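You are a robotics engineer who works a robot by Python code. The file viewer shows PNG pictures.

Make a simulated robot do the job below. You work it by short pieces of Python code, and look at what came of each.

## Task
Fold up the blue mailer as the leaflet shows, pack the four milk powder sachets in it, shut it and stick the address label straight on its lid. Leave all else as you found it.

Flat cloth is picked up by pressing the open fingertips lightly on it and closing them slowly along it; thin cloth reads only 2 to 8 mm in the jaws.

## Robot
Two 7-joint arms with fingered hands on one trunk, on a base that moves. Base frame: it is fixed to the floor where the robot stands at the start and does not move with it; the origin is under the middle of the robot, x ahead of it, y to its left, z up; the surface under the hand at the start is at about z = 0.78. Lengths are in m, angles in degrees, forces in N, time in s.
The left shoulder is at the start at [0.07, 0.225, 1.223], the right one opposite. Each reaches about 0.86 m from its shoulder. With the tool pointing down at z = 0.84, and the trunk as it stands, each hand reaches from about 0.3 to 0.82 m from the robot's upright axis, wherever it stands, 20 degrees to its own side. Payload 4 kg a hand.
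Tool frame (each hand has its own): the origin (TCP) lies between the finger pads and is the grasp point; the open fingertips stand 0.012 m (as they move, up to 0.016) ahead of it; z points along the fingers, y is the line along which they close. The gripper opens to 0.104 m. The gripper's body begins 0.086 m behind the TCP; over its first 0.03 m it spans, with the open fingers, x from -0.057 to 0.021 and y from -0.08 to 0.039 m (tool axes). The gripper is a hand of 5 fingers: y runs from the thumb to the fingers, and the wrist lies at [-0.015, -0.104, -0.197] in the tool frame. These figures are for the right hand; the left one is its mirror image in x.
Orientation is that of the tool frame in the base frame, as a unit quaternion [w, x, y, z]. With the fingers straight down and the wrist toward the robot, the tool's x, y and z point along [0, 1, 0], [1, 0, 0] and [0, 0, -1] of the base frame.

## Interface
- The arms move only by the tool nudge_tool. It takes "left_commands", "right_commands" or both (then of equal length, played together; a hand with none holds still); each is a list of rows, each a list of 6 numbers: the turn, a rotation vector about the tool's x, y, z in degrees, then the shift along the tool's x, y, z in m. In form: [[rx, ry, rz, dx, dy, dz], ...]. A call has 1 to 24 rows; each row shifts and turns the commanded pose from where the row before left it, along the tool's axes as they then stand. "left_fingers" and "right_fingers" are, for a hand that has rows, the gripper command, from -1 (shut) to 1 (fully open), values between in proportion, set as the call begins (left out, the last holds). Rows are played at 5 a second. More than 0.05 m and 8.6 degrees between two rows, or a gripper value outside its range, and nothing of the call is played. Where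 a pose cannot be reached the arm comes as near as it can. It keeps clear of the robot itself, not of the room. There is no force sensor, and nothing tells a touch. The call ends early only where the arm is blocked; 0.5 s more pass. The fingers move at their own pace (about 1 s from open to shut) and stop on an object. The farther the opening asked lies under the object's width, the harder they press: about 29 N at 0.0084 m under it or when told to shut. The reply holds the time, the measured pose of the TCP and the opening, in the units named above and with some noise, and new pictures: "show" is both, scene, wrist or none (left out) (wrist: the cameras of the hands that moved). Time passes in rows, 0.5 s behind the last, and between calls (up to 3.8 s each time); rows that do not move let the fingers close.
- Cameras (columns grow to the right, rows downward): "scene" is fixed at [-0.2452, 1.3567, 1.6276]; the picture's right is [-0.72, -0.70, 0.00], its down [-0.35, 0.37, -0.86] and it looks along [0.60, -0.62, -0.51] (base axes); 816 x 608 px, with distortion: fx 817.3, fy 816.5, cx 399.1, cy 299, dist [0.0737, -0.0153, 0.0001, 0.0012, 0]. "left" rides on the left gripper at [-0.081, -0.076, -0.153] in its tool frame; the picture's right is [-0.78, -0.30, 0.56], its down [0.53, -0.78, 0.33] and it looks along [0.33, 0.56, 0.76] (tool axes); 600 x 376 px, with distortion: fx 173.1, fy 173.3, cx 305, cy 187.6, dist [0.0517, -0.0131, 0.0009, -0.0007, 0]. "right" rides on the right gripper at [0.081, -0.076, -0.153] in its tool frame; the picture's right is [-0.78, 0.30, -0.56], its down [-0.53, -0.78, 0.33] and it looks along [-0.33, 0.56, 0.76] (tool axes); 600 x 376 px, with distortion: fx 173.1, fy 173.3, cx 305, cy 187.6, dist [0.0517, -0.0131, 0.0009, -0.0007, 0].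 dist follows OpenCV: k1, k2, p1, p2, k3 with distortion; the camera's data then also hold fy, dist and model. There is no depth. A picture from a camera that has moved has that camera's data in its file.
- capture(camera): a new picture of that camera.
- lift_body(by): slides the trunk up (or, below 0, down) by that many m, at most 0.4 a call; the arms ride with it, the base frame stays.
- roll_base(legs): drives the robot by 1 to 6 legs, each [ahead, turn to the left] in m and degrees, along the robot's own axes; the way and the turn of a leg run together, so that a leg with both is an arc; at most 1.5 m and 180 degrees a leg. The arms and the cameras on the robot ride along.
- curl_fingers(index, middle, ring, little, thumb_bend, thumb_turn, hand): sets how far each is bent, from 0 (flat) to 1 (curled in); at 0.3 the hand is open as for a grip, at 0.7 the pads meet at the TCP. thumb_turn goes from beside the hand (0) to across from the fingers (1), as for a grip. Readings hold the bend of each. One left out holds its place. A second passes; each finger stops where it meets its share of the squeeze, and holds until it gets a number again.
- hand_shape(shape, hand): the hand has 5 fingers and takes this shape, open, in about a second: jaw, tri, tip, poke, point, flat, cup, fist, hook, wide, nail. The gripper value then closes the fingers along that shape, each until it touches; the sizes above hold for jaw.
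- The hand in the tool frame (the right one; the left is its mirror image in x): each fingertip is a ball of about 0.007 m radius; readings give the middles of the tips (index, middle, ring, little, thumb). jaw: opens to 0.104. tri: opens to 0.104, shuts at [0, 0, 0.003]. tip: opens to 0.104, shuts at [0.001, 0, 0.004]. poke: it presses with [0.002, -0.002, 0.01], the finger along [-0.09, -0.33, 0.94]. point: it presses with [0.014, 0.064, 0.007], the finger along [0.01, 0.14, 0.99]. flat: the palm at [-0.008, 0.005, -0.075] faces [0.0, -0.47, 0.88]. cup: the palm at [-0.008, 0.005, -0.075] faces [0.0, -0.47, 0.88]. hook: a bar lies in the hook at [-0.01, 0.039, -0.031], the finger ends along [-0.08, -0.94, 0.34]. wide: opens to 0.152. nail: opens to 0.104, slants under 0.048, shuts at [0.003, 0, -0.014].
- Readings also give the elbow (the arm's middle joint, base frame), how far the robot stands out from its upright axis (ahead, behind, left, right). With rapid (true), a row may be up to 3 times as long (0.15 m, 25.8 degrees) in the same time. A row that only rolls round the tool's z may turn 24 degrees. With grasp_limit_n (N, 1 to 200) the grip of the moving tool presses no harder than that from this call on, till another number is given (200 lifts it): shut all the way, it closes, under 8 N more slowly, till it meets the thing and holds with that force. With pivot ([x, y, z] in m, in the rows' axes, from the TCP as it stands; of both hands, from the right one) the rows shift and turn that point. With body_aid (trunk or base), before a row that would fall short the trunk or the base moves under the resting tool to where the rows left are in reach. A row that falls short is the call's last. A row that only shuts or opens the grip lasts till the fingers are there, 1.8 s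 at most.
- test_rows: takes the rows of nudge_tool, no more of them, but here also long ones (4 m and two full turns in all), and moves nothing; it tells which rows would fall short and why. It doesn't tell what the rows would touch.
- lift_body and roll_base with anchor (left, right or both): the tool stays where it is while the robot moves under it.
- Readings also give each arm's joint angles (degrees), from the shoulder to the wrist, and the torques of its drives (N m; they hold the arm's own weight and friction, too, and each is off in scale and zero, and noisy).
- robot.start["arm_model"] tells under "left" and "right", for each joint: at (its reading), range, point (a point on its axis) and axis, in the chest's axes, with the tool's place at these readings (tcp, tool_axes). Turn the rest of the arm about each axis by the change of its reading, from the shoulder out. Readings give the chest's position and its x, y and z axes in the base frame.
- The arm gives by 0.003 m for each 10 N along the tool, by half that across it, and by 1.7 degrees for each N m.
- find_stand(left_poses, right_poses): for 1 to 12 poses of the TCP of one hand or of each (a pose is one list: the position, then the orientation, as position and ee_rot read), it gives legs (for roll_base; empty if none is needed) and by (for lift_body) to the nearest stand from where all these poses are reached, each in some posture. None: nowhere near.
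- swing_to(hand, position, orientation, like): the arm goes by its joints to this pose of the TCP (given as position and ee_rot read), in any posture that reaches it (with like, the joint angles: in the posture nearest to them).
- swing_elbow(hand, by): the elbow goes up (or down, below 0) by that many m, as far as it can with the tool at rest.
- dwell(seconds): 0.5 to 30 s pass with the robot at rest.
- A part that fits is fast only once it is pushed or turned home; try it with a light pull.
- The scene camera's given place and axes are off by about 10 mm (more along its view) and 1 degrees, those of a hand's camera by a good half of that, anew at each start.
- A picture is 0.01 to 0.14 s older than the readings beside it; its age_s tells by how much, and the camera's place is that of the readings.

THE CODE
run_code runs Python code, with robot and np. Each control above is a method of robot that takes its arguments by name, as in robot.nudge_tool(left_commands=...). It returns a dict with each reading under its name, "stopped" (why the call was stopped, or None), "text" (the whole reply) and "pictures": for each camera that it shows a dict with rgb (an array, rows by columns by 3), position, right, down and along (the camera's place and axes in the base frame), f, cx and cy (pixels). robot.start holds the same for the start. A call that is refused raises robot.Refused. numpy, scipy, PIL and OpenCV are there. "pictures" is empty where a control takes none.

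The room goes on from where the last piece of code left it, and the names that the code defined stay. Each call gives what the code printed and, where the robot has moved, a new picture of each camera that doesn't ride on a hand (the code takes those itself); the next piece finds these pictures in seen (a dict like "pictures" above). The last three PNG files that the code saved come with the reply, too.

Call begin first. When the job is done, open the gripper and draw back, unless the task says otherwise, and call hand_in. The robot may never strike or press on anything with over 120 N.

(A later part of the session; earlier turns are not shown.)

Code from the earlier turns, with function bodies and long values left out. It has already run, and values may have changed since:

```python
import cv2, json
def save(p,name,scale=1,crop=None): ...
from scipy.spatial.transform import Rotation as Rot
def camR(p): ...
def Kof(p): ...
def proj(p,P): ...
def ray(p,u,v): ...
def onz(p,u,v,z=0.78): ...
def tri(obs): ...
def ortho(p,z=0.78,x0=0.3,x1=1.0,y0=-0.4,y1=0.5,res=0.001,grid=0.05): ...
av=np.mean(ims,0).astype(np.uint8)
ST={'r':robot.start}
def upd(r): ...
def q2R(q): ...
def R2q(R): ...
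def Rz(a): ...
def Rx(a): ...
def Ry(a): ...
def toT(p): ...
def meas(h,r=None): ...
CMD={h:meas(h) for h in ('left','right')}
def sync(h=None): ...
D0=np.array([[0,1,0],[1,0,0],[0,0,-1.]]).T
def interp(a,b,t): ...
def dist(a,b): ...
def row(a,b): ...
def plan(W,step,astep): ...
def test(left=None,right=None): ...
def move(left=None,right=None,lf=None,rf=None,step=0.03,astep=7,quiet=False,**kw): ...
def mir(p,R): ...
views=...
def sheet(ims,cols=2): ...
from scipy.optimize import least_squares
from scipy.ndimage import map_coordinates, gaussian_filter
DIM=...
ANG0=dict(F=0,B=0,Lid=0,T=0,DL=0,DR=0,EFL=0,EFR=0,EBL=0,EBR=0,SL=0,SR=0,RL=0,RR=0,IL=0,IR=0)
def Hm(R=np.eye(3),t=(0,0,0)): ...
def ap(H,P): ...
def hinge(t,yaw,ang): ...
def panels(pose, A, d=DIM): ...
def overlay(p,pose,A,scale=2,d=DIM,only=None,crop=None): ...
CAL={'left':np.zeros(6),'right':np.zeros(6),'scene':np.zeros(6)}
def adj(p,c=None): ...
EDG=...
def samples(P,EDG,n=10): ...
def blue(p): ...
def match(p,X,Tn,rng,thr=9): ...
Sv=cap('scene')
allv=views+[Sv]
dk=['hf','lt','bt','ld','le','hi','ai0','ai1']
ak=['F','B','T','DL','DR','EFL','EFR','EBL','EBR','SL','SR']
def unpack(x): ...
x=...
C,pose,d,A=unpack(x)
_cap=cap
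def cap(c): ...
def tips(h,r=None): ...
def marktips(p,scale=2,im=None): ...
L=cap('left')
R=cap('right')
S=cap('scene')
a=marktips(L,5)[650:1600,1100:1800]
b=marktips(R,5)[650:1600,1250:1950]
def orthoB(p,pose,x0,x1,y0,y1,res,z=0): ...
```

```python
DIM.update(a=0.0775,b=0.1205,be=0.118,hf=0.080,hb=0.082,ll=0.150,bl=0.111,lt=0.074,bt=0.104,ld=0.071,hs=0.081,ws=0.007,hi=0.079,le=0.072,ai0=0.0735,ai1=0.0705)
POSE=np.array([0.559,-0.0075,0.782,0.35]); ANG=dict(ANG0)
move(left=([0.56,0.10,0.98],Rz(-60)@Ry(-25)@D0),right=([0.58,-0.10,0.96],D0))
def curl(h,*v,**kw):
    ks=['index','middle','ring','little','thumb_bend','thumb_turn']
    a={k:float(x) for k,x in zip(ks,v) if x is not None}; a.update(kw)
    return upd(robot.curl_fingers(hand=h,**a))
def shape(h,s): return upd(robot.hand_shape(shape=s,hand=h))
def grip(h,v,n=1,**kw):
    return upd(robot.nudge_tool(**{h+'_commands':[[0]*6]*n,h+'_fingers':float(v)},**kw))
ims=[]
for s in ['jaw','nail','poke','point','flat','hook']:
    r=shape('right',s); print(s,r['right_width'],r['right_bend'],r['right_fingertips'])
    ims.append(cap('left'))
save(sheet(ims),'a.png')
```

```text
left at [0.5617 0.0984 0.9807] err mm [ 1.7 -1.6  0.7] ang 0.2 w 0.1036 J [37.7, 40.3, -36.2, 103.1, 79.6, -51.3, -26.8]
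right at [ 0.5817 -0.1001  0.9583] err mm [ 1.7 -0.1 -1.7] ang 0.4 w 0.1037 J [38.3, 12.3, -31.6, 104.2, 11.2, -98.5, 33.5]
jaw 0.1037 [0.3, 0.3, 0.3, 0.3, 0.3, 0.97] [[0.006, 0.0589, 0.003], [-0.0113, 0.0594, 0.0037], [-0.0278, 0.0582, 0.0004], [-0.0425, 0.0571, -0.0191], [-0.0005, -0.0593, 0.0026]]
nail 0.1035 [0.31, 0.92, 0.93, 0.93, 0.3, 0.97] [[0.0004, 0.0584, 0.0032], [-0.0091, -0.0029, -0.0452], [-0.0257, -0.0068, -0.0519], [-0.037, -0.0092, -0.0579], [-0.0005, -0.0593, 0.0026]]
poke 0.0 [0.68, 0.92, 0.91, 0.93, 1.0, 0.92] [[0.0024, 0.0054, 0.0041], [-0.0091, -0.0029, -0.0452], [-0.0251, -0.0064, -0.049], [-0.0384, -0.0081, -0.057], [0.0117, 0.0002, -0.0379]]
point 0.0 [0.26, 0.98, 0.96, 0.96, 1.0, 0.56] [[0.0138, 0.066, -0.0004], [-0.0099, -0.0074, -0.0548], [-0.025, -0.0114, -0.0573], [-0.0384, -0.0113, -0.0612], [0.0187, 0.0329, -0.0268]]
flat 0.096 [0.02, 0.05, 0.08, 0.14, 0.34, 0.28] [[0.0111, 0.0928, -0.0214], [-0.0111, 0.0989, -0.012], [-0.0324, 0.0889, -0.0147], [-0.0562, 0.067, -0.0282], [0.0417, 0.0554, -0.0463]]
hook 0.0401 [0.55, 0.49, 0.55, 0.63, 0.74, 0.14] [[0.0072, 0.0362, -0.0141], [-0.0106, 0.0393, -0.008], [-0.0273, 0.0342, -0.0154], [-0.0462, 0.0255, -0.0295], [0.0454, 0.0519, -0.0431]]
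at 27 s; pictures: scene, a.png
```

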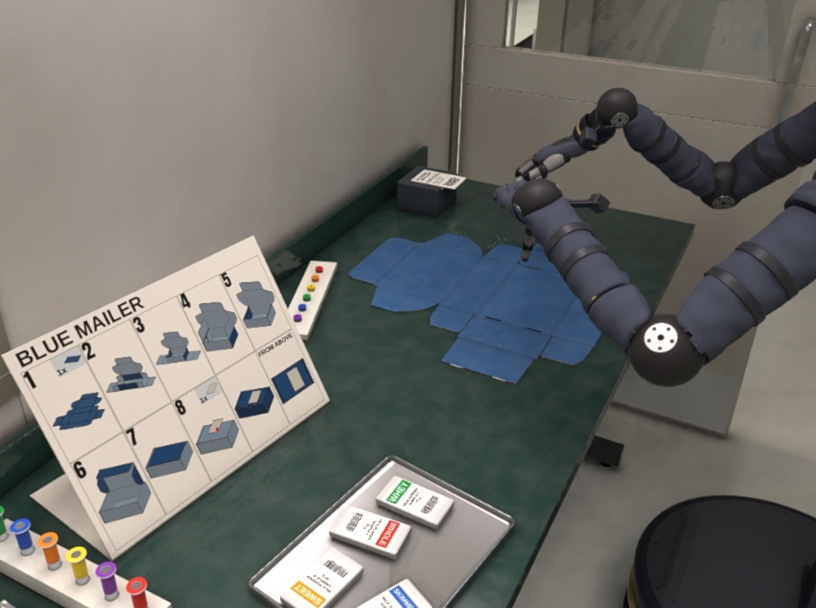

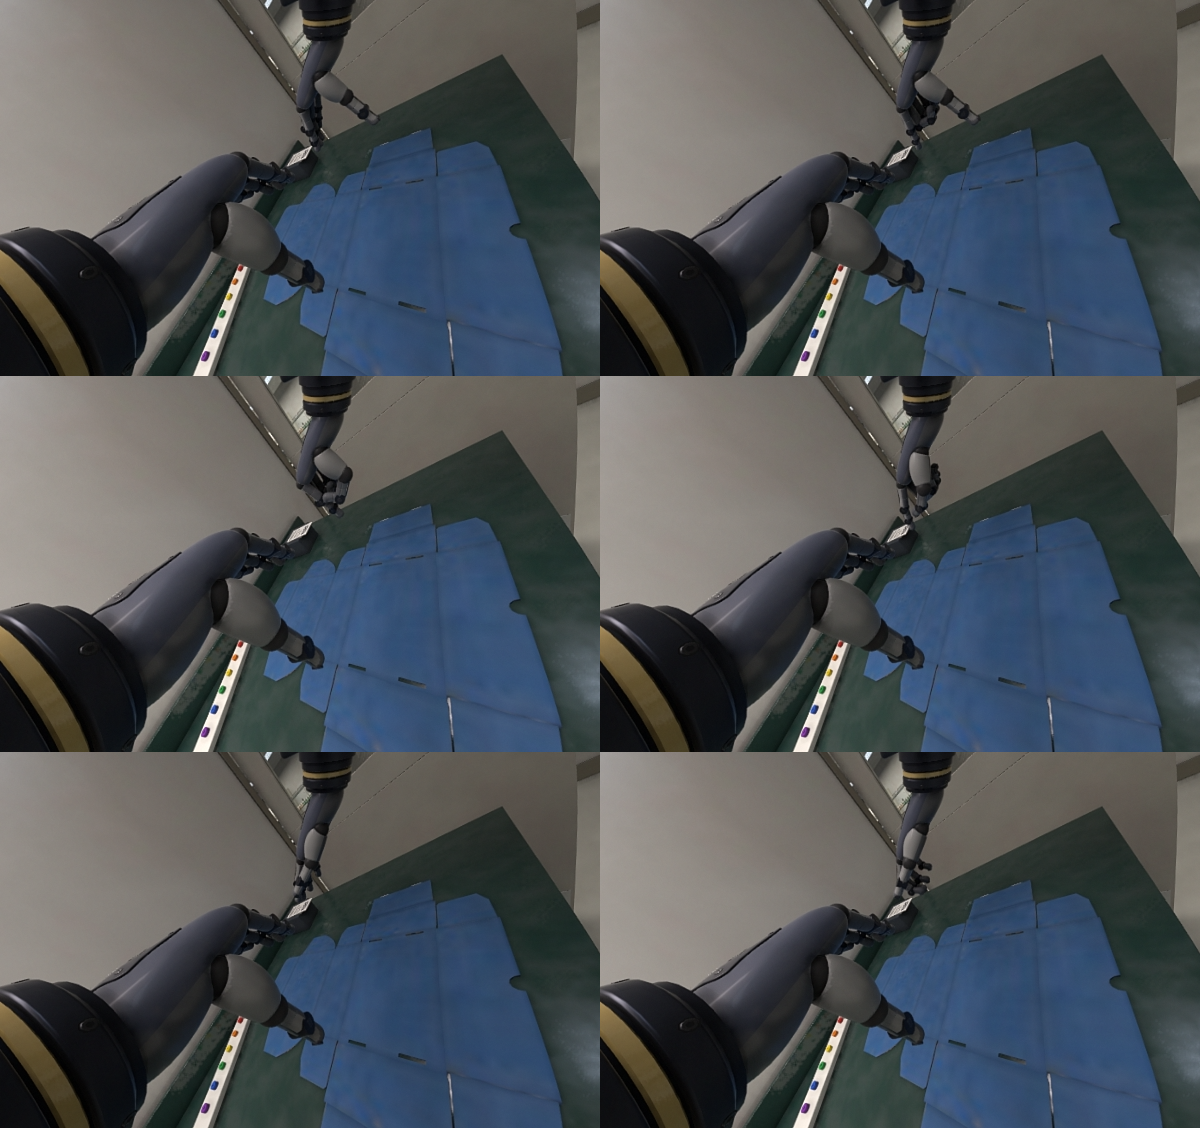

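```python
shape('right','jaw')
SW={}
for c in [0,0.15,0.3,0.45,0.6,0.7,0.85,1.0]:
    r=curl('right',c,c,c,c,min(c,0.45),0.97 if c<0.65 else 0.97); SW[c]=np.array(r['right_fingertips']); print(c,r['right_bend'],r['right_fingertips'])
curl('right',0,0,0,0,0,1)
for tb,tt in [(0,1),(0.3,1),(0.7,1),(1,1),(0,0.5),(0.3,0.5),(0,0),(0.3,0),(0.7,0),(1,0)]:
    r=curl('right',None,None,None,None,tb,tt); print(tb,tt,r['right_bend'][4:],r['right_fingertips'][4])
shape('right','nail')
for g in [1,0.3,0,-0.2,-0.4,-0.6,-0.8,-1]:
    r=grip('right',g,2); print('nail',g,r['right_width'],r['right_bend'],r['right_fingertips'][0],r['right_fingertips'][4])
print(cap('left')['position'],meas('left')[0])
```

```text
0 [0.21, 0.06, 0.0, 0.13, 0.02, 0.96] [[0.0089, 0.0706, -0.0029], [-0.0111, 0.099, -0.0136], [-0.0321, 0.0982, -0.024], [-0.0502, 0.0678, -0.0269], [0.0063, -0.0788, -0.008]]
0.15 [0.15, 0.15, 0.15, 0.14, 0.14, 0.99] [[0.0091, 0.079, -0.0086], [-0.0109, 0.0836, -0.0029], [-0.0303, 0.0797, -0.009], [-0.0484, 0.0683, -0.0271], [0.0055, -0.0725, -0.0036]]
0.3 [0.3, 0.3, 0.3, 0.33, 0.35, 0.96] [[0.0063, 0.058, 0.0039], [-0.0115, 0.0596, 0.0041], [-0.0277, 0.0597, 0.0002], [-0.0434, 0.0538, -0.0176], [0.0057, -0.0606, 0.0011]]
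0.45 [0.37, 0.44, 0.45, 0.45, 0.44, 0.97] [[0.006, 0.0496, 0.0053], [-0.0112, 0.0396, 0.0048], [-0.0269, 0.0397, -0.0004], [-0.0417, 0.0397, -0.0125], [0.0052, -0.041, 0.0031]]
0.6 [0.6, 0.6, 0.6, 0.46, 0.46, 0.97] [[0.0068, 0.0201, 0.0045], [-0.0113, 0.0199, 0.0047], [-0.0269, 0.0212, 0.0003], [-0.0469, 0.0372, -0.0116], [0.0052, -0.041, 0.0031]]
0.7 [0.69, 0.7, 0.7, 0.54, 0.5, 0.97] [[0.0054, 0.0072, 0.0047], [-0.0111, 0.0072, 0.0041], [-0.0273, 0.008, 0.0006], [-0.0488, 0.0236, -0.0073], [0.0052, -0.041, 0.0031]]
0.85 [0.77, 0.81, 0.81, 0.73, 0.55, 0.97] [[0.0052, -0.0075, -0.007], [-0.01, -0.0128, -0.0192], [-0.0249, -0.0148, -0.0216], [-0.0385, -0.0003, -0.0139], [0.0052, -0.041, 0.0031]]
1.0 [0.86, 0.94, 0.94, 0.83, 0.38, 1.0] [[0.0034, -0.0183, -0.0259], [-0.0093, -0.016, -0.0458], [-0.0236, -0.0202, -0.0529], [-0.0333, -0.0182, -0.0324], [0.0052, -0.041, 0.0031]]
0 1 [0.01, 0.95] [0.0019, -0.0786, -0.0067]
0.3 1 [0.3, 0.98] [0.0002, -0.0598, 0.0006]
0.7 1 [0.32, 1.0] [-0.0006, -0.0157, 0.0052]
1 1 [0.8, 0.82] [0.0055, 0.018, -0.0062]
0 0.5 [0.04, 0.44] [0.0718, -0.0713, -0.0305]
0.3 0.5 [0.31, 0.5] [0.0718, -0.0555, -0.0219]
0 0 [0.06, 0.21] [0.1001, -0.0568, -0.0662]
0.3 0 [0.35, 0.04] [0.1085, -0.0272, -0.0796]
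0.7 0 [0.77, 0.17] [0.0906, 0.0152, -0.0618]
1 0 [1.0, 0.07] [0.0385, 0.0421, -0.0495]
nail 1 0.0997 [0.3, 0.93, 0.95, 0.96, 0.1, 0.97] [-0.0009, 0.0584, 0.0022] [-0.0002, -0.0591, 0.0007]
nail 0.3 0.0667 [0.45, 0.93, 0.95, 0.96, 0.4, 1.0] [-0.0002, 0.0403, 0.0004] [-0.0007, -0.042, 0.0001]
nail 0 0.0523 [0.57, 0.93, 0.95, 0.96, 0.38, 1.0] [0.0001, 0.0323, -0.0105] [0.0003, -0.033, -0.0118]
nail -0.2 0.0409 [0.64, 0.93, 0.95, 0.96, 0.42, 1.0] [0.0007, 0.0283, -0.0134] [0.001, -0.0284, -0.0153]
nail -0.4 0.0308 [0.7, 0.93, 0.95, 0.96, 0.5, 1.0] [0.0027, 0.0224, -0.0141] [0.002, -0.0228, -0.0154]
nail -0.6 0.02 [0.73, 0.94, 0.95, 0.96, 0.5, 1.0] [0.0024, 0.0153, -0.015] [0.003, -0.0169, -0.0161]
nail -0.8 0.0103 [0.74, 0.93, 0.95, 0.96, 0.5, 1.0] [0.0029, 0.0122, -0.0132] [0.0028, -0.0131, -0.0146]
nail -1 0.0 [0.77, 0.95, 0.98, 0.99, 0.5, 1.0] [0.0047, 0.003, -0.014] [0.0027, -0.0065, -0.0157]
[0.4209 0.1703 1.08  ] [0.5614 0.0986 0.9808]
at 61 s; pictures: scene
```

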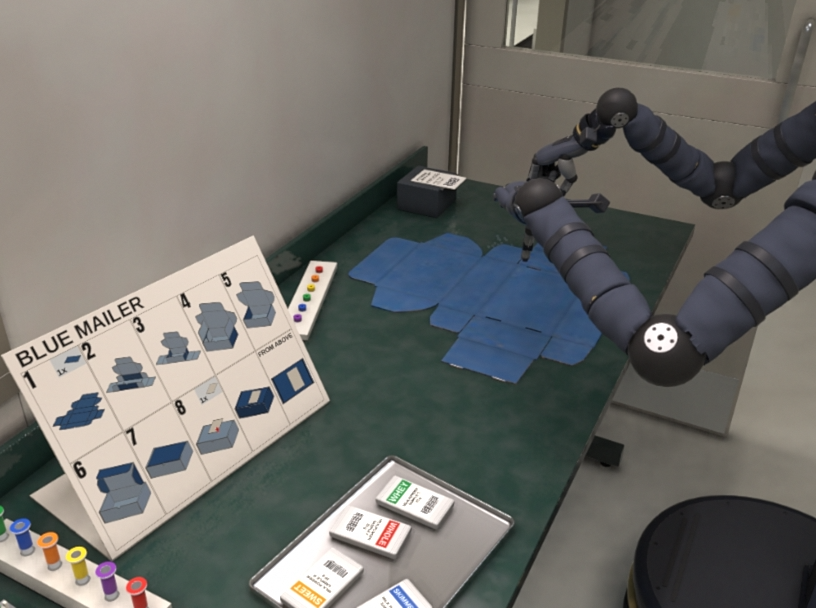

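```python
grip('right',-0.3,2)
move(left=([0.60,0.14,0.93],Rz(-60)@Ry(-40)@D0))
L=cap('left'); print(L['position'],L['along'],L['right'],L['down'])
for uv in [(450,100),(400,100),(450,180),(380,60)]:
    print(uv,L['position']+0.14*ray(L,*uv))
print(tips('left'))
save(L,'a.png',2)
```

```text
left at [0.6023 0.1395 0.9304] err mm [ 2.3 -0.5  0.4] ang 0.5 w 0.1036 J [27.2, 34.3, -24.5, 85.1, 105.0, -47.5, -65.8]
[0.4493 0.2289 0.9932] [ 0.7459 -0.6288 -0.2195] [-0.6092 -0.511  -0.6064] [ 0.2692  0.5861 -0.7643]
(450, 100) [0.4615 0.0937 0.959 ]
(400, 100) [0.4816 0.094  0.9743]
(450, 180) [0.4751 0.1128 0.9194]
(380, 60) [0.4812 0.0928 1.001 ]
[[0.6204 0.0974 0.9662]
 [0.635  0.1036 0.965 ]
 [0.6498 0.1141 0.9699]
 [0.6557 0.1344 0.9817]
 [0.5798 0.1769 0.8902]]
at 63 s; pictures: scene, a.png
```

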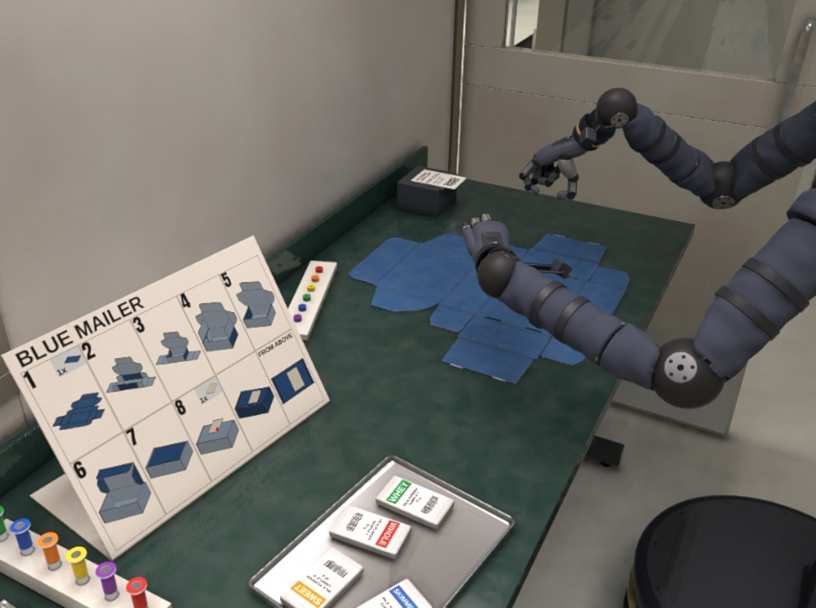

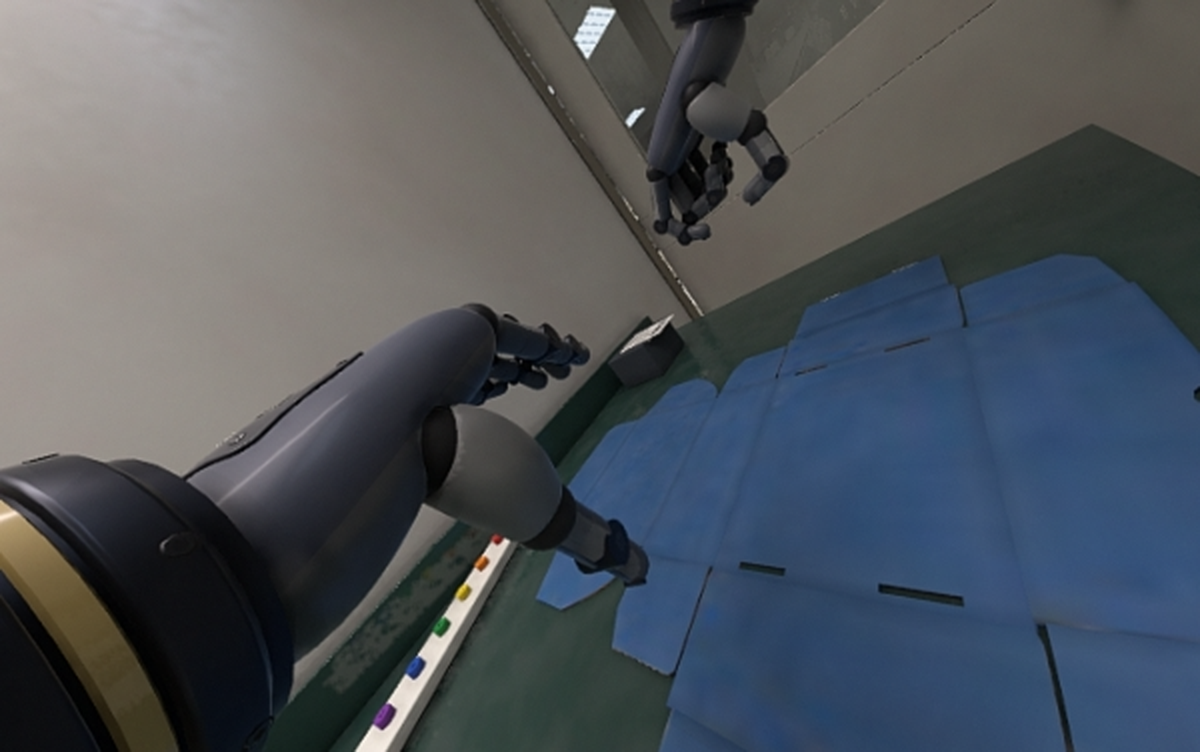

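```python
move(right=([0.50,0.07,0.94],Rz(10)@Ry(-15)@D0))
def toolview(p,h,x=0.0,res=0.00025,y0=-0.09,y1=0.11,z0=-0.14,z1=0.03):
    # view of the tool's y-z plane, z down, y to the left
    t,Rt=meas(h); ys=np.arange(y1,y0,-res); zs=np.arange(z0,z1,res); Z,Y=np.meshgrid(zs,ys,indexing='ij')
    uv=proj(p,t+np.stack([np.full(Z.size,x),Y.ravel(),Z.ravel()],1)@Rt.T).reshape(Z.shape+(2,)).astype(np.float32)
    im=cv2.remap(p['rgb'],uv[...,0],uv[...,1],cv2.INTER_CUBIC).copy()
    im=np.clip(255*(im/255.)**0.65,0,255).astype(np.uint8)
    for g in np.arange(-0.2,0.2,0.02):
        r=int(round((g-z0)/res)); c=int(round((y1-g)/res))
        if 0<=r<im.shape[0]: im[r,::5]=(255,255,0); cv2.putText(im,'%.2f'%g,(2,r-2),0,0.4,(255,255,0),1)
        if 0<=c<im.shape[1]: im[::5,c]=(255,255,0); cv2.putText(im,'%.2f'%g,(c+2,12),0,0.4,(255,255,0),1)
    for f in np.array(ST['r'][h+'_fingertips'])[[0,4]]:
        cv2.circle(im,(int((y1-f[1])/res),int((f[2]-z0)/res)),int(0.007/res),(255,0,0),1)
    return im
ims=[]
grip('right',-0.3,2); ims.append(toolview(cap('left'),'right',0.002))
shape('right','jaw'); ims.append(toolview(cap('left'),'right',0.003))
grip('right',-0.8,4); ims.append(toolview(cap('left'),'right',0.003))
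shape('right','point'); ims.append(toolview(cap('left'),'right',0.013))
save(sheet(ims),'a.png')
```

```text
right at [0.502  0.0675 0.9386] err mm [ 2.  -2.5 -1.4] ang 0.3 w 0.0357 J [35.0, 4.9, -59.2, 110.6, -7.8, -91.1, 51.1]
at 71 s; pictures: scene, a.png
```

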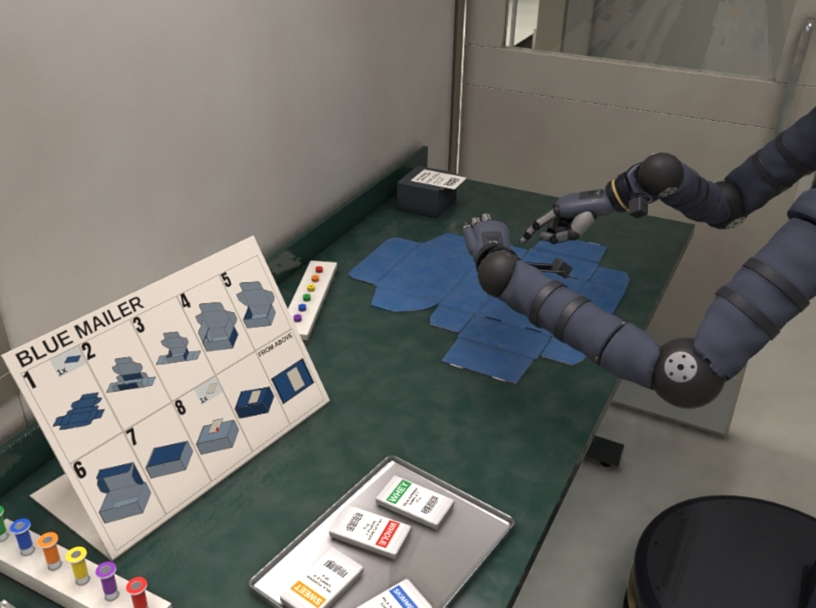

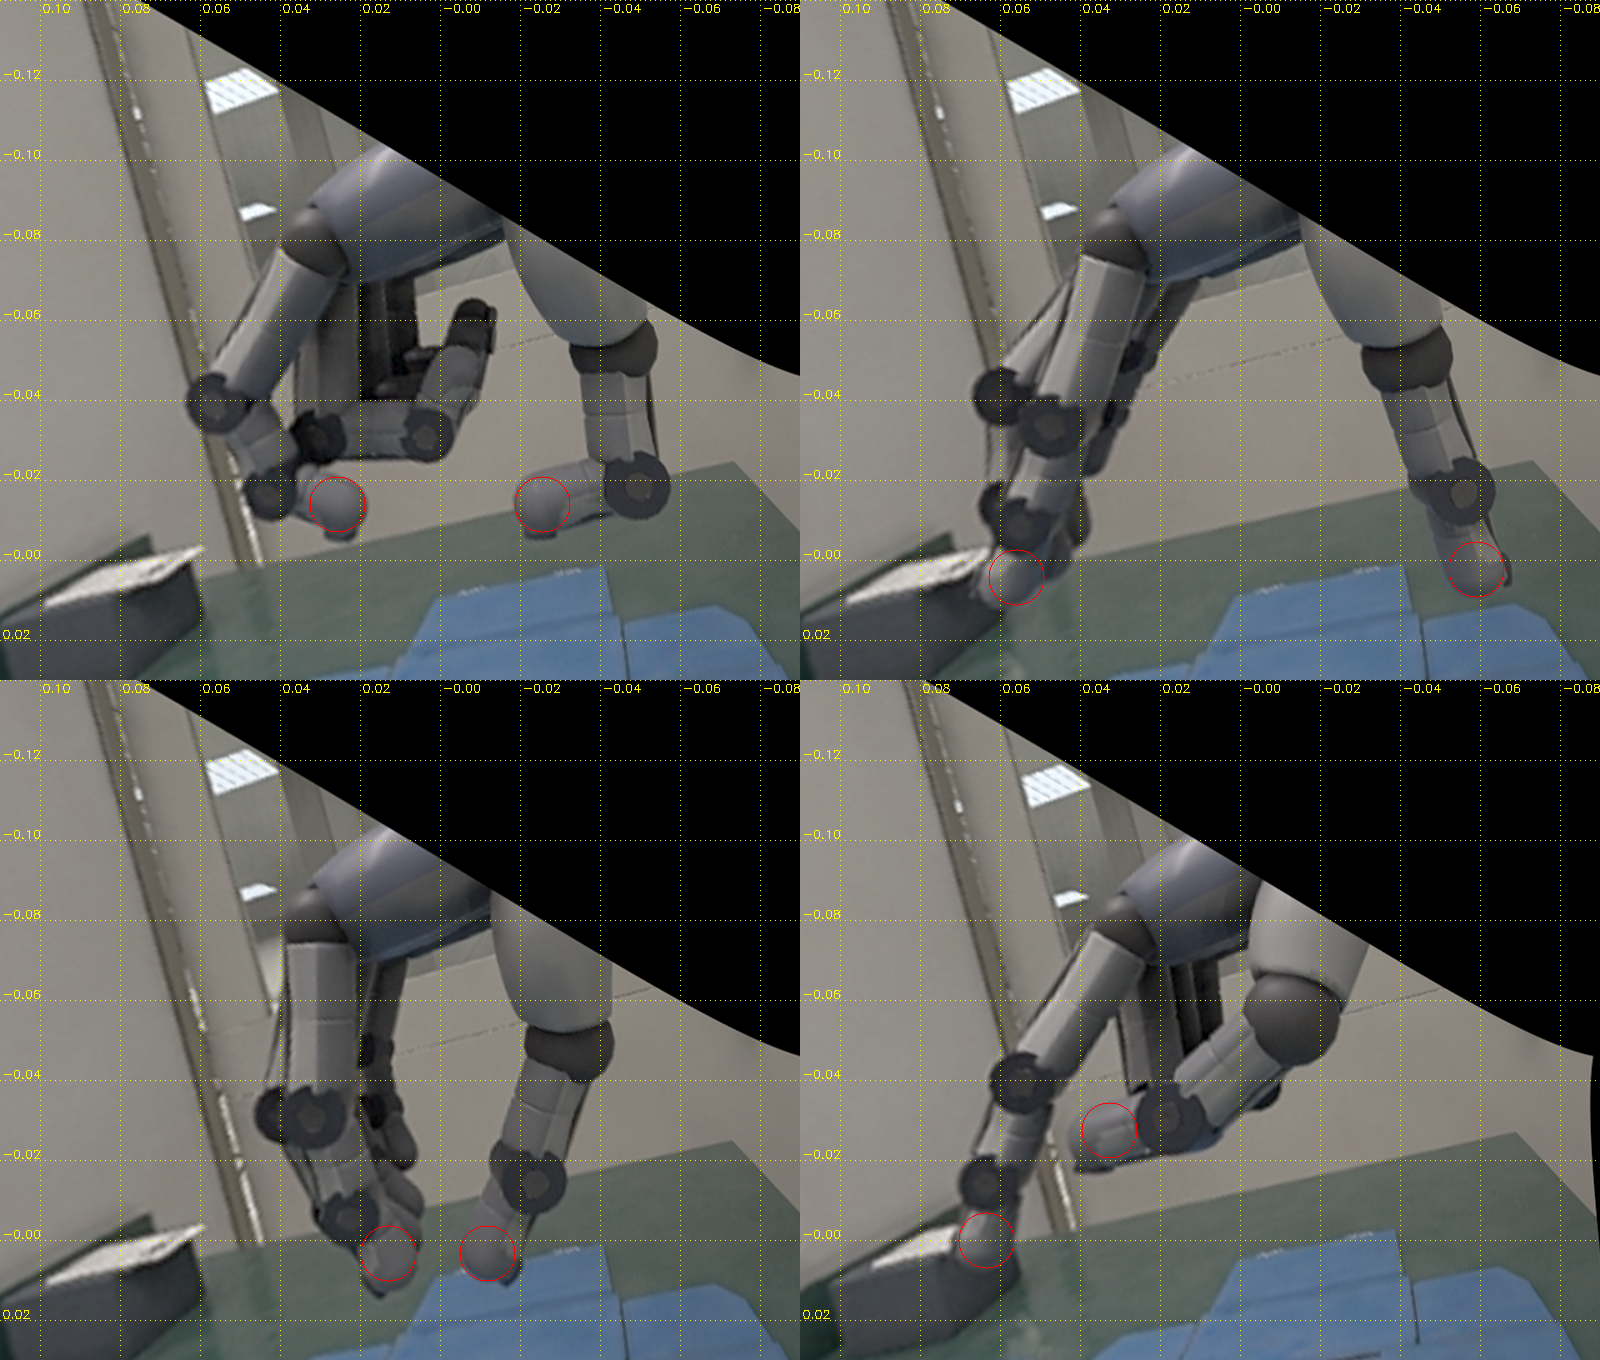

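```python
move(right=([0.45,-0.12,0.90],D0))
shape('right','nail'); grip('right',-0.3,2)
RL=Rz(-80)@D0
move(left=([0.60,0.07,0.86],RL))
move(left=([0.60,0.07,0.803],RL),step=0.015)
def probe(h,z0,z1,dz=0.0015):
    p,R=CMD[h]
    for z in np.arange(z0,z1-1e-6,-dz):
        move(**{h:([p[0],p[1],z],R)},quiet=True)
        m=meas(h)[0]; t=tips(h)
        print('cmd %.4f meas %.4f d %.1f'%(z,m[2],(m[2]-z)*1000),'tipz',t[:,2],'tq',ST['r'][h+'_joint torques'])
probe('left',0.800,0.788)
```

```text
right at [ 0.4499 -0.123   0.8991] err mm [-0.1 -3.  -0.9] ang 0.4 w 0.0 J [22.2, 29.0, -41.4, 128.9, 10.5, -97.9, 49.5]
left at [0.6016 0.068  0.8602] err mm [ 1.6 -2.   0.2] ang 0.3 w 0.1036 J [54.3, 21.6, -54.1, 67.2, 79.5, -69.1, -50.4]
left at [0.5991 0.0682 0.8054] err mm [-0.9 -1.8  2.4] ang 0.4 w 0.1036 J [50.6, 19.1, -54.2, 60.5, 79.0, -64.6, -57.0]
cmd 0.8000 meas 0.8007 d 0.7 tipz [0.7984 0.7963 0.8011 0.8196 0.7984] tq [16.09, -0.23, 5.78, 4.09, 0.63, 0.43, -0.02]
cmd 0.7985 meas 0.7991 d 0.6 tipz [0.7969 0.7948 0.7997 0.8182 0.7967] tq [16.01, -0.09, 5.61, 4.3, 0.57, 0.43, 0.02]
cmd 0.7970 meas 0.7978 d 0.8 tipz [0.7955 0.7934 0.7982 0.8167 0.7955] tq [16.49, -0.23, 5.47, 4.11, 0.57, 0.48, 0.01]
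cmd 0.7955 meas 0.7962 d 0.7 tipz [0.7939 0.7918 0.7966 0.8151 0.7939] tq [16.43, -0.07, 5.53, 4.31, 0.5, 0.45, 0.02]
cmd 0.7940 meas 0.7939 d -0.1 tipz [0.7917 0.7896 0.7944 0.8129 0.7915] tq [16.53, 0.39, 5.34, 4.57, 0.61, 0.41, 0.01]
cmd 0.7925 meas 0.7944 d 1.9 tipz [0.7922 0.7901 0.795  0.8135 0.792 ] tq [15.42, 0.03, 5.34, 3.75, 0.46, 0.33, -0.02]
cmd 0.7910 meas 0.7939 d 2.9 tipz [0.7918 0.7897 0.7945 0.813  0.7914] tq [14.25, 0.1, 4.66, 3.29, 0.2, 0.31, 0.03]
cmd 0.7895 meas 0.7929 d 3.4 tipz [0.7911 0.789  0.7939 0.8124 0.7901] tq [13.45, -0.02, 4.3, 3.33, 0.13, 0.11, 0.02]
cmd 0.7880 meas 0.7926 d 4.6 tipz [0.791  0.7905 0.7939 0.8124 0.7896] tq [13.05, -0.1, 3.83, 2.84, -0.15, 0.14, 0.02]
at 83 s; pictures: scene
```

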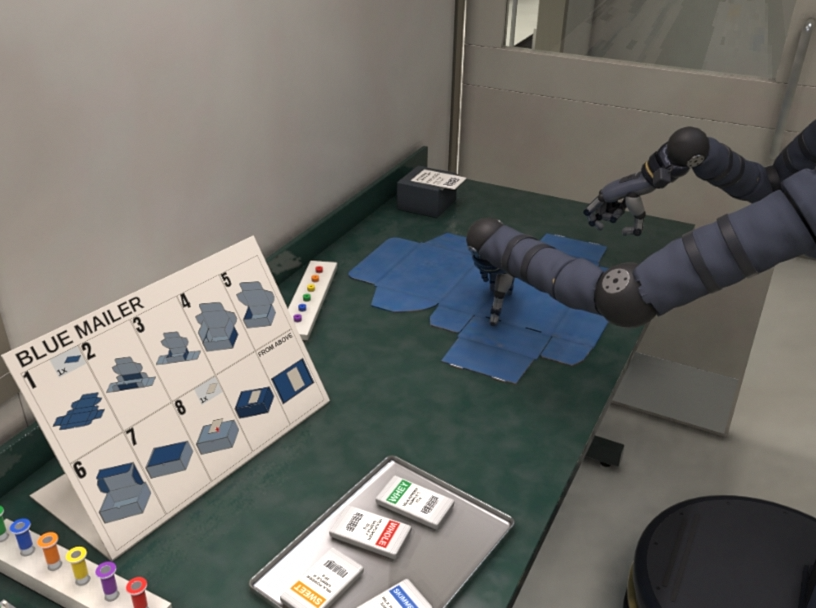

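```python
r=curl('right',index=0); robot.dwell(seconds=0.5); r=upd(robot.dwell(seconds=0.5)); print(r['right_fingertips'])
move(right=([0.405,-0.08,0.80],D0),step=0.02)
move(right=([0.405,-0.08,0.783],D0),step=0.01)
probe('right',0.780,0.7725)
L=cap('left');R=cap('right')
save(overlay(L,POSE,ANG),'a.png'); save(marktips(R,2,overlay(R,POSE,ANG)),'b.png')
```

```text
[[0.0124, 0.0944, -0.0238], [-0.009, -0.003, -0.0474], [-0.025, -0.0074, -0.0559], [-0.0374, -0.0082, -0.0613], [0.0011, -0.0262, -0.0157]]
right at [ 0.4055 -0.0826  0.7996] err mm [ 0.5 -2.6 -0.4] ang 0.4 w 0.1081 J [11.6, 26.5, -52.3, 121.8, -5.5, -85.9, 56.8]
right at [ 0.4032 -0.0825  0.781 ] err mm [-1.8 -2.5 -2. ] ang 0.5 w 0.1081 J [10.5, 26.5, -52.8, 119.1, -6.7, -82.9, 57.6]
cmd 0.7800 meas 0.7803 d 0.3 tipz [0.8051 0.8277 0.8363 0.8417 0.7959] tq [7.89, 0.42, 3.36, 6.52, -0.69, 0.49, -0.13]
cmd 0.7785 meas 0.7788 d 0.3 tipz [0.8038 0.8262 0.8347 0.8401 0.7944] tq [7.39, 1.08, 3.66, 6.9, -0.59, 0.48, -0.13]
cmd 0.7770 meas 0.7764 d -0.6 tipz [0.8012 0.8238 0.8324 0.8378 0.792 ] tq [7.59, 0.8, 3.64, 6.6, -0.72, 0.59, -0.1]
cmd 0.7755 meas 0.7750 d -0.5 tipz [0.7998 0.8224 0.831  0.8364 0.7906] tq [7.48, 0.39, 3.36, 6.5, -0.73, 0.56, -0.09]
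cmd 0.7740 meas 0.7728 d -1.2 tipz [0.7978 0.8202 0.8288 0.8343 0.7884] tq [8.12, 0.38, 3.08, 6.08, -0.63, 0.52, -0.11]
cmd 0.7725 meas 0.7727 d 0.2 tipz [0.7978 0.8201 0.8286 0.834  0.7883] tq [8.01, 1.1, 3.85, 5.92, -0.58, 0.4, -0.17]
at 92 s; pictures: scene, a.png, b.png
```

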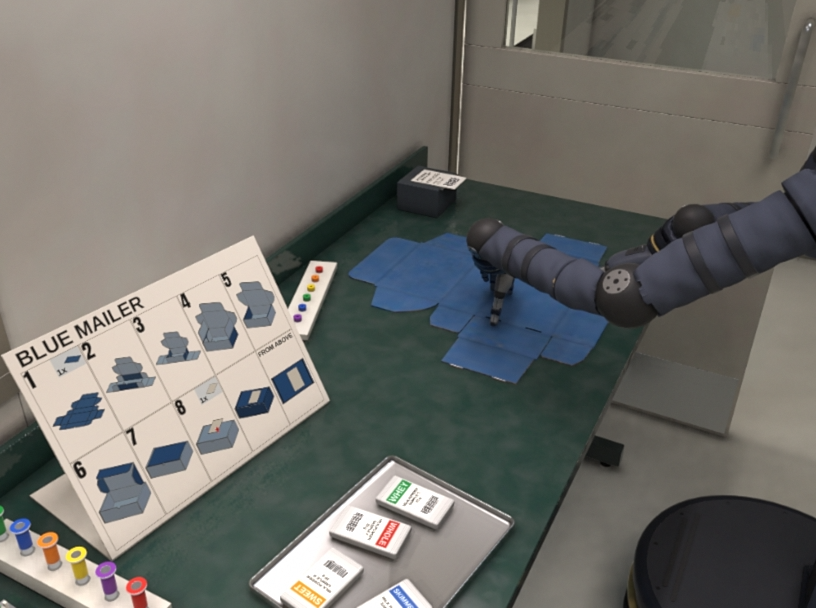

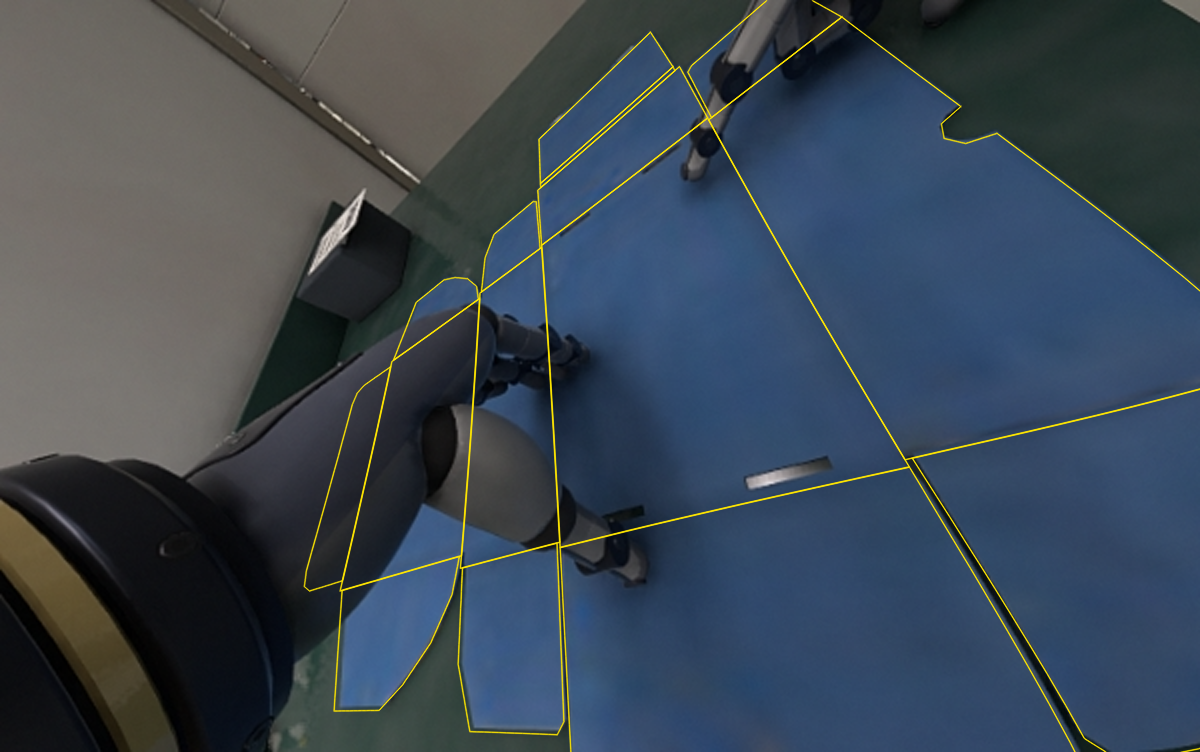

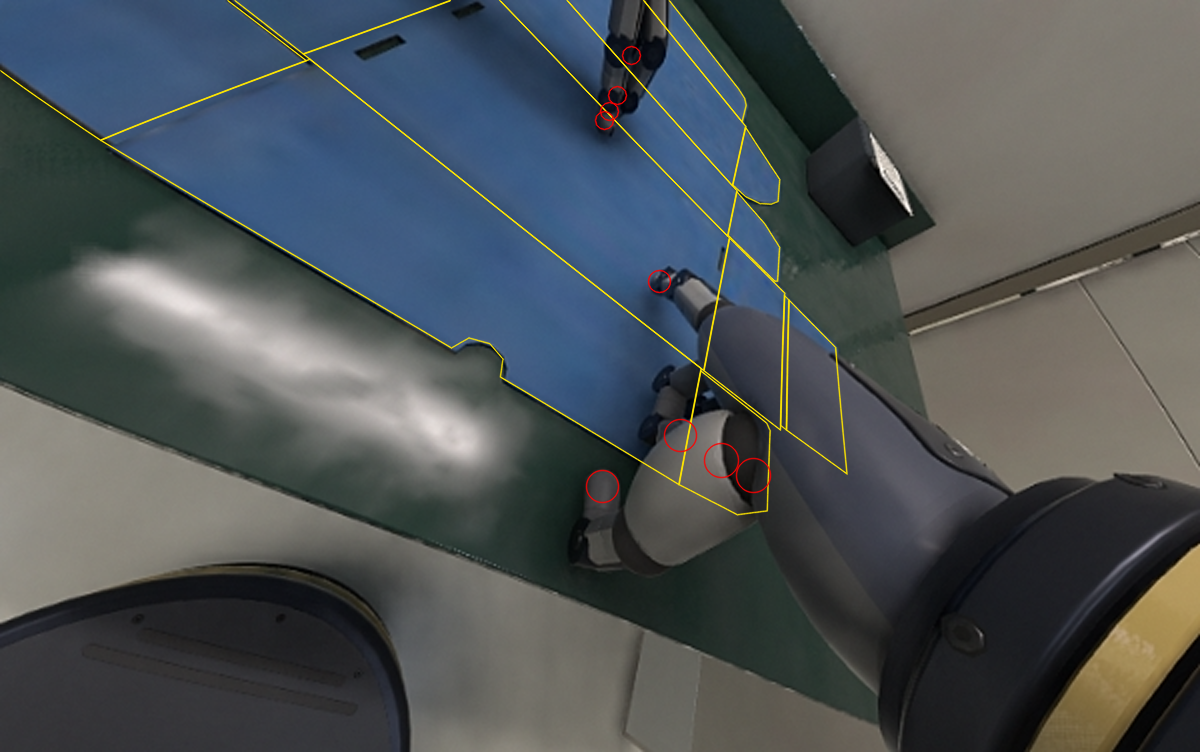

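```python
probe('right',0.771,0.7695)
ims=[]
for x in [0.415,0.421,0.425,0.429,0.433]:
    move(right=([x,-0.08,0.7705],D0),step=0.003,quiet=True)
    print(x,meas('right')[0],tips('right')[4],ST['r']['right_fingertips'][4],ST['r']['right_joint torques'],meas('left')[0])
    R=cap('right'); ims.append(overlay(R,POSE,ANG,3,crop=(150,120,400,300),only=['F']))
save(sheet(ims),'a.png')
```

```text
cmd 0.7710 meas 0.7726 d 1.6 tipz [0.7976 0.82   0.8285 0.8339 0.788 ] tq [6.35, 0.58, 2.66, 5.14, -0.52, 0.41, -0.12]
cmd 0.7695 meas 0.7721 d 2.6 tipz [0.7971 0.8195 0.8279 0.8333 0.7866] tq [6.41, 1.21, 2.88, 3.84, -0.33, 0.2, -0.2]
0.415 [ 0.4154 -0.0813  0.7724] [ 0.3874 -0.0801  0.787 ] [0.0013, -0.0279, -0.0146] [7.48, 1.8, 3.46, 4.44, -0.65, 0.44, -0.18] [0.6    0.0681 0.7923]
0.421 [ 0.4215 -0.0812  0.7721] [ 0.3934 -0.0795  0.7872] [0.0019, -0.0281, -0.0152] [7.76, 1.23, 3.39, 4.01, -0.69, 0.4, -0.19] [0.5999 0.068  0.7925]
0.425 [ 0.4245 -0.0806  0.7737] [ 0.3969 -0.0803  0.7883] [0.0005, -0.0276, -0.0146] [8.93, 0.92, 4.26, 3.93, -0.95, 0.77, -0.14] [0.5996 0.0681 0.7926]
0.429 [ 0.4272 -0.0813  0.7732] [ 0.398  -0.0799  0.7888] [0.0014, -0.0293, -0.0155] [9.43, 0.67, 4.21, 3.8, -1.09, 1.01, -0.09] [0.6009 0.0693 0.7938]
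0.433 [ 0.4324 -0.0814  0.7731] [ 0.4031 -0.0801  0.7887] [0.0014, -0.0293, -0.0155] [9.28, 0.81, 4.21, 4.24, -0.96, 0.77, -0.12] [0.6006 0.069  0.7933]
at 96 s; pictures: scene, a.png
```

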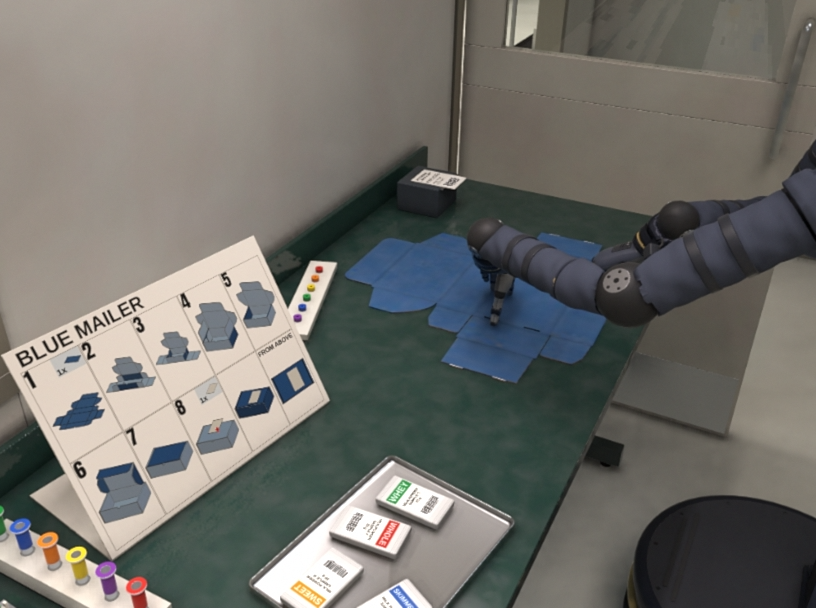

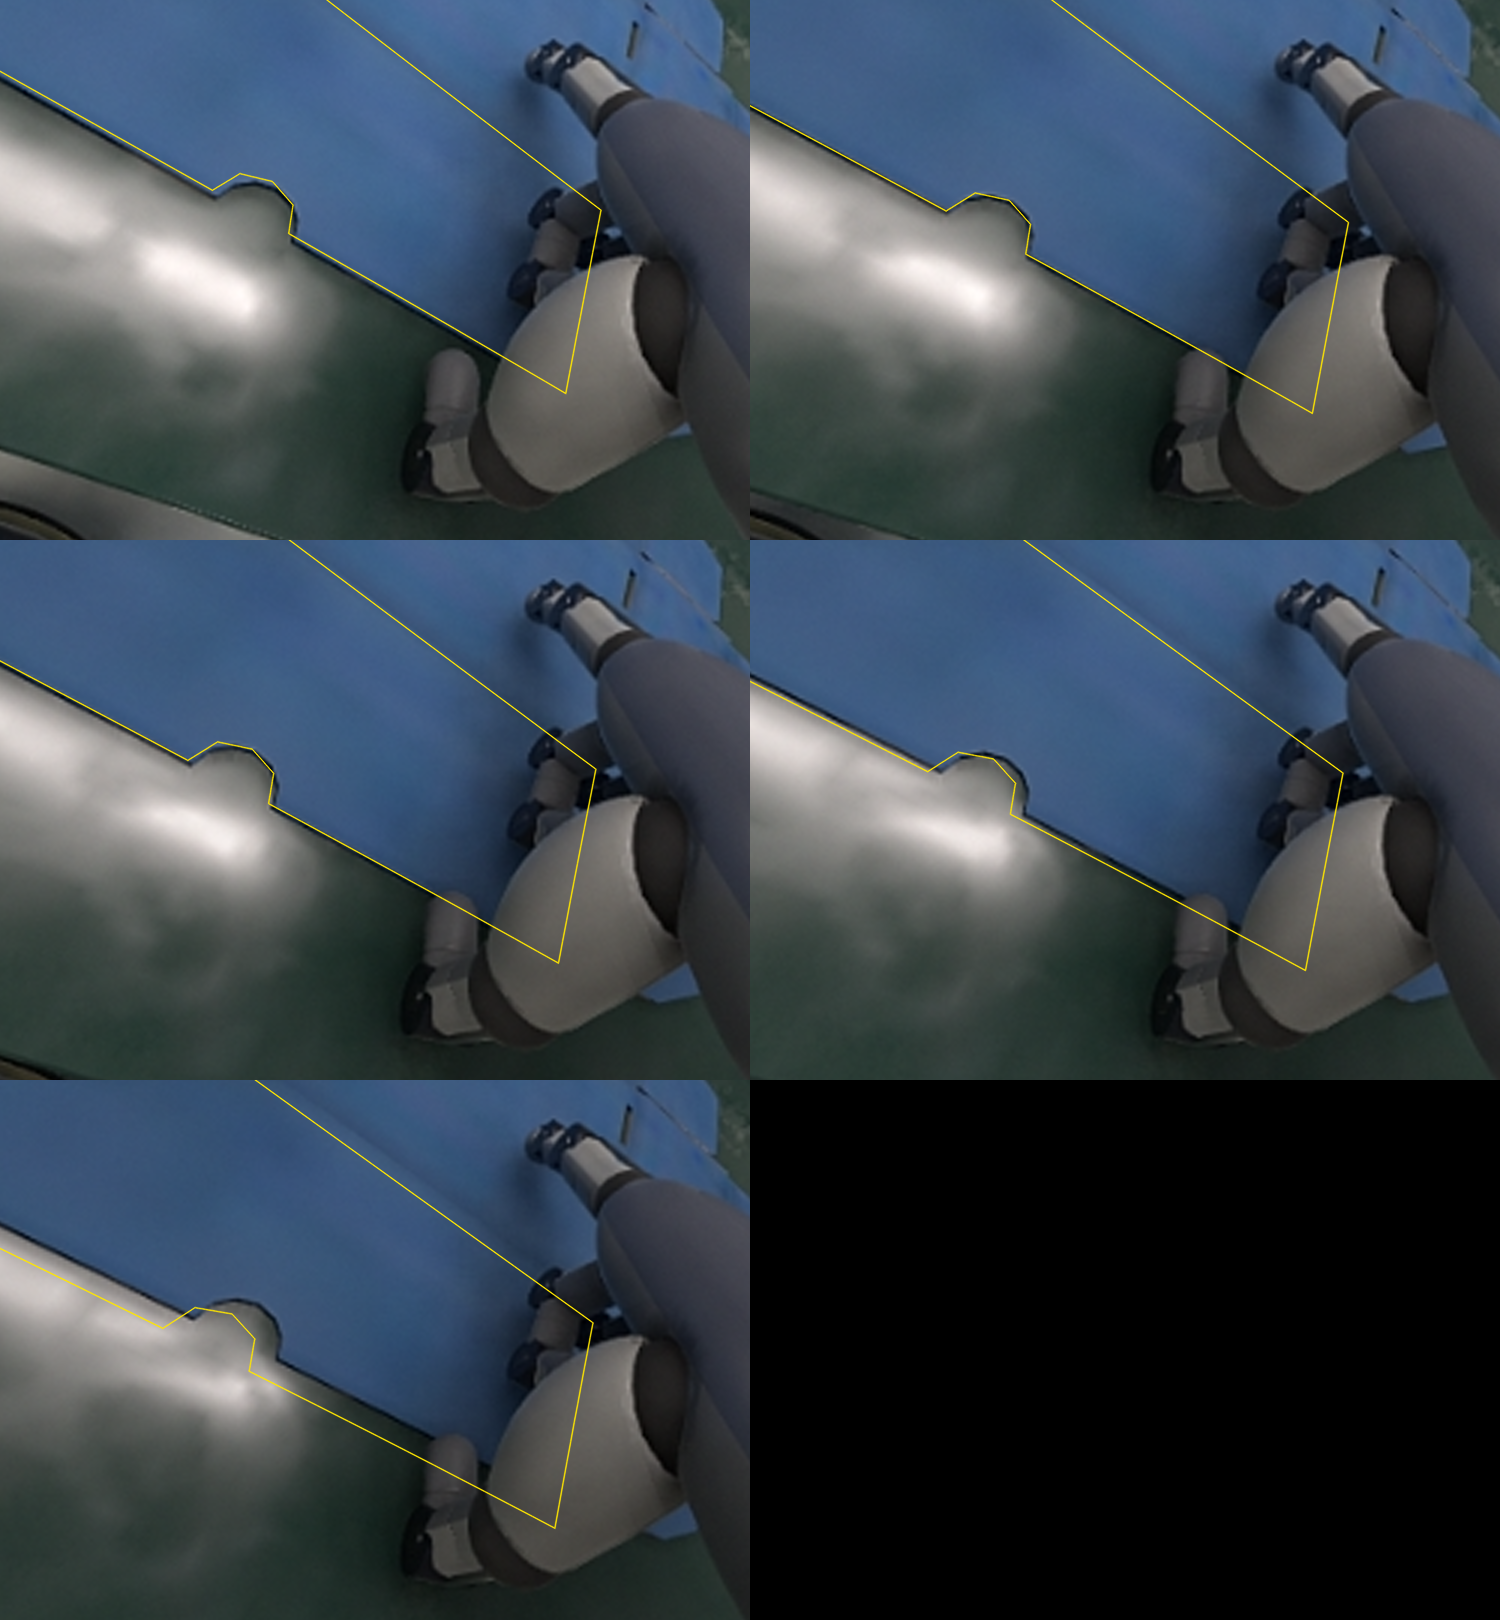

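```python
ims=[]
for x,z in [(0.4335,0.775),(0.434,0.780),(0.435,0.786),(0.4365,0.792)]:
    move(right=([x,-0.08,z],D0),step=0.003,quiet=True)
    print(x,meas('right')[0],tips('right')[4],ST['r']['right_fingertips'][4],ST['r']['right_joint torques'],meas('left')[0])
    R=cap('right'); ims.append(overlay(R,POSE,ANG,3,crop=(150,120,400,300),only=['F']))
save(sheet(ims),'a.png'); save(overlay(cap('left'),POSE,ANG),'b.png')
```

```text
0.4335 [ 0.4332 -0.0813  0.7746] [ 0.4041 -0.0802  0.7895] [0.0011, -0.0291, -0.0149] [10.12, -0.24, 4.39, 6.71, -1.03, 0.98, -0.04] [0.6011 0.0687 0.7934]
0.434 [ 0.435  -0.0819  0.7789] [ 0.4086 -0.0799  0.7936] [0.002, -0.0264, -0.0147] [9.34, 0.31, 3.58, 6.26, -0.71, 0.57, -0.09] [0.6    0.0674 0.7935]
0.435 [ 0.4342 -0.0808  0.7859] [ 0.4078 -0.0787  0.8005] [0.002, -0.0264, -0.0147] [8.47, 0.82, 4.09, 6.59, -0.54, 0.43, -0.16] [0.5996 0.0671 0.7936]
0.4365 [ 0.4363 -0.0808  0.7908] [ 0.4099 -0.0788  0.8055] [0.002, -0.0264, -0.0147] [9.59, 0.03, 3.63, 6.22, -0.72, 0.61, -0.13] [0.5996 0.0672 0.793 ]
at 100 s; pictures: scene, a.png, b.png
```

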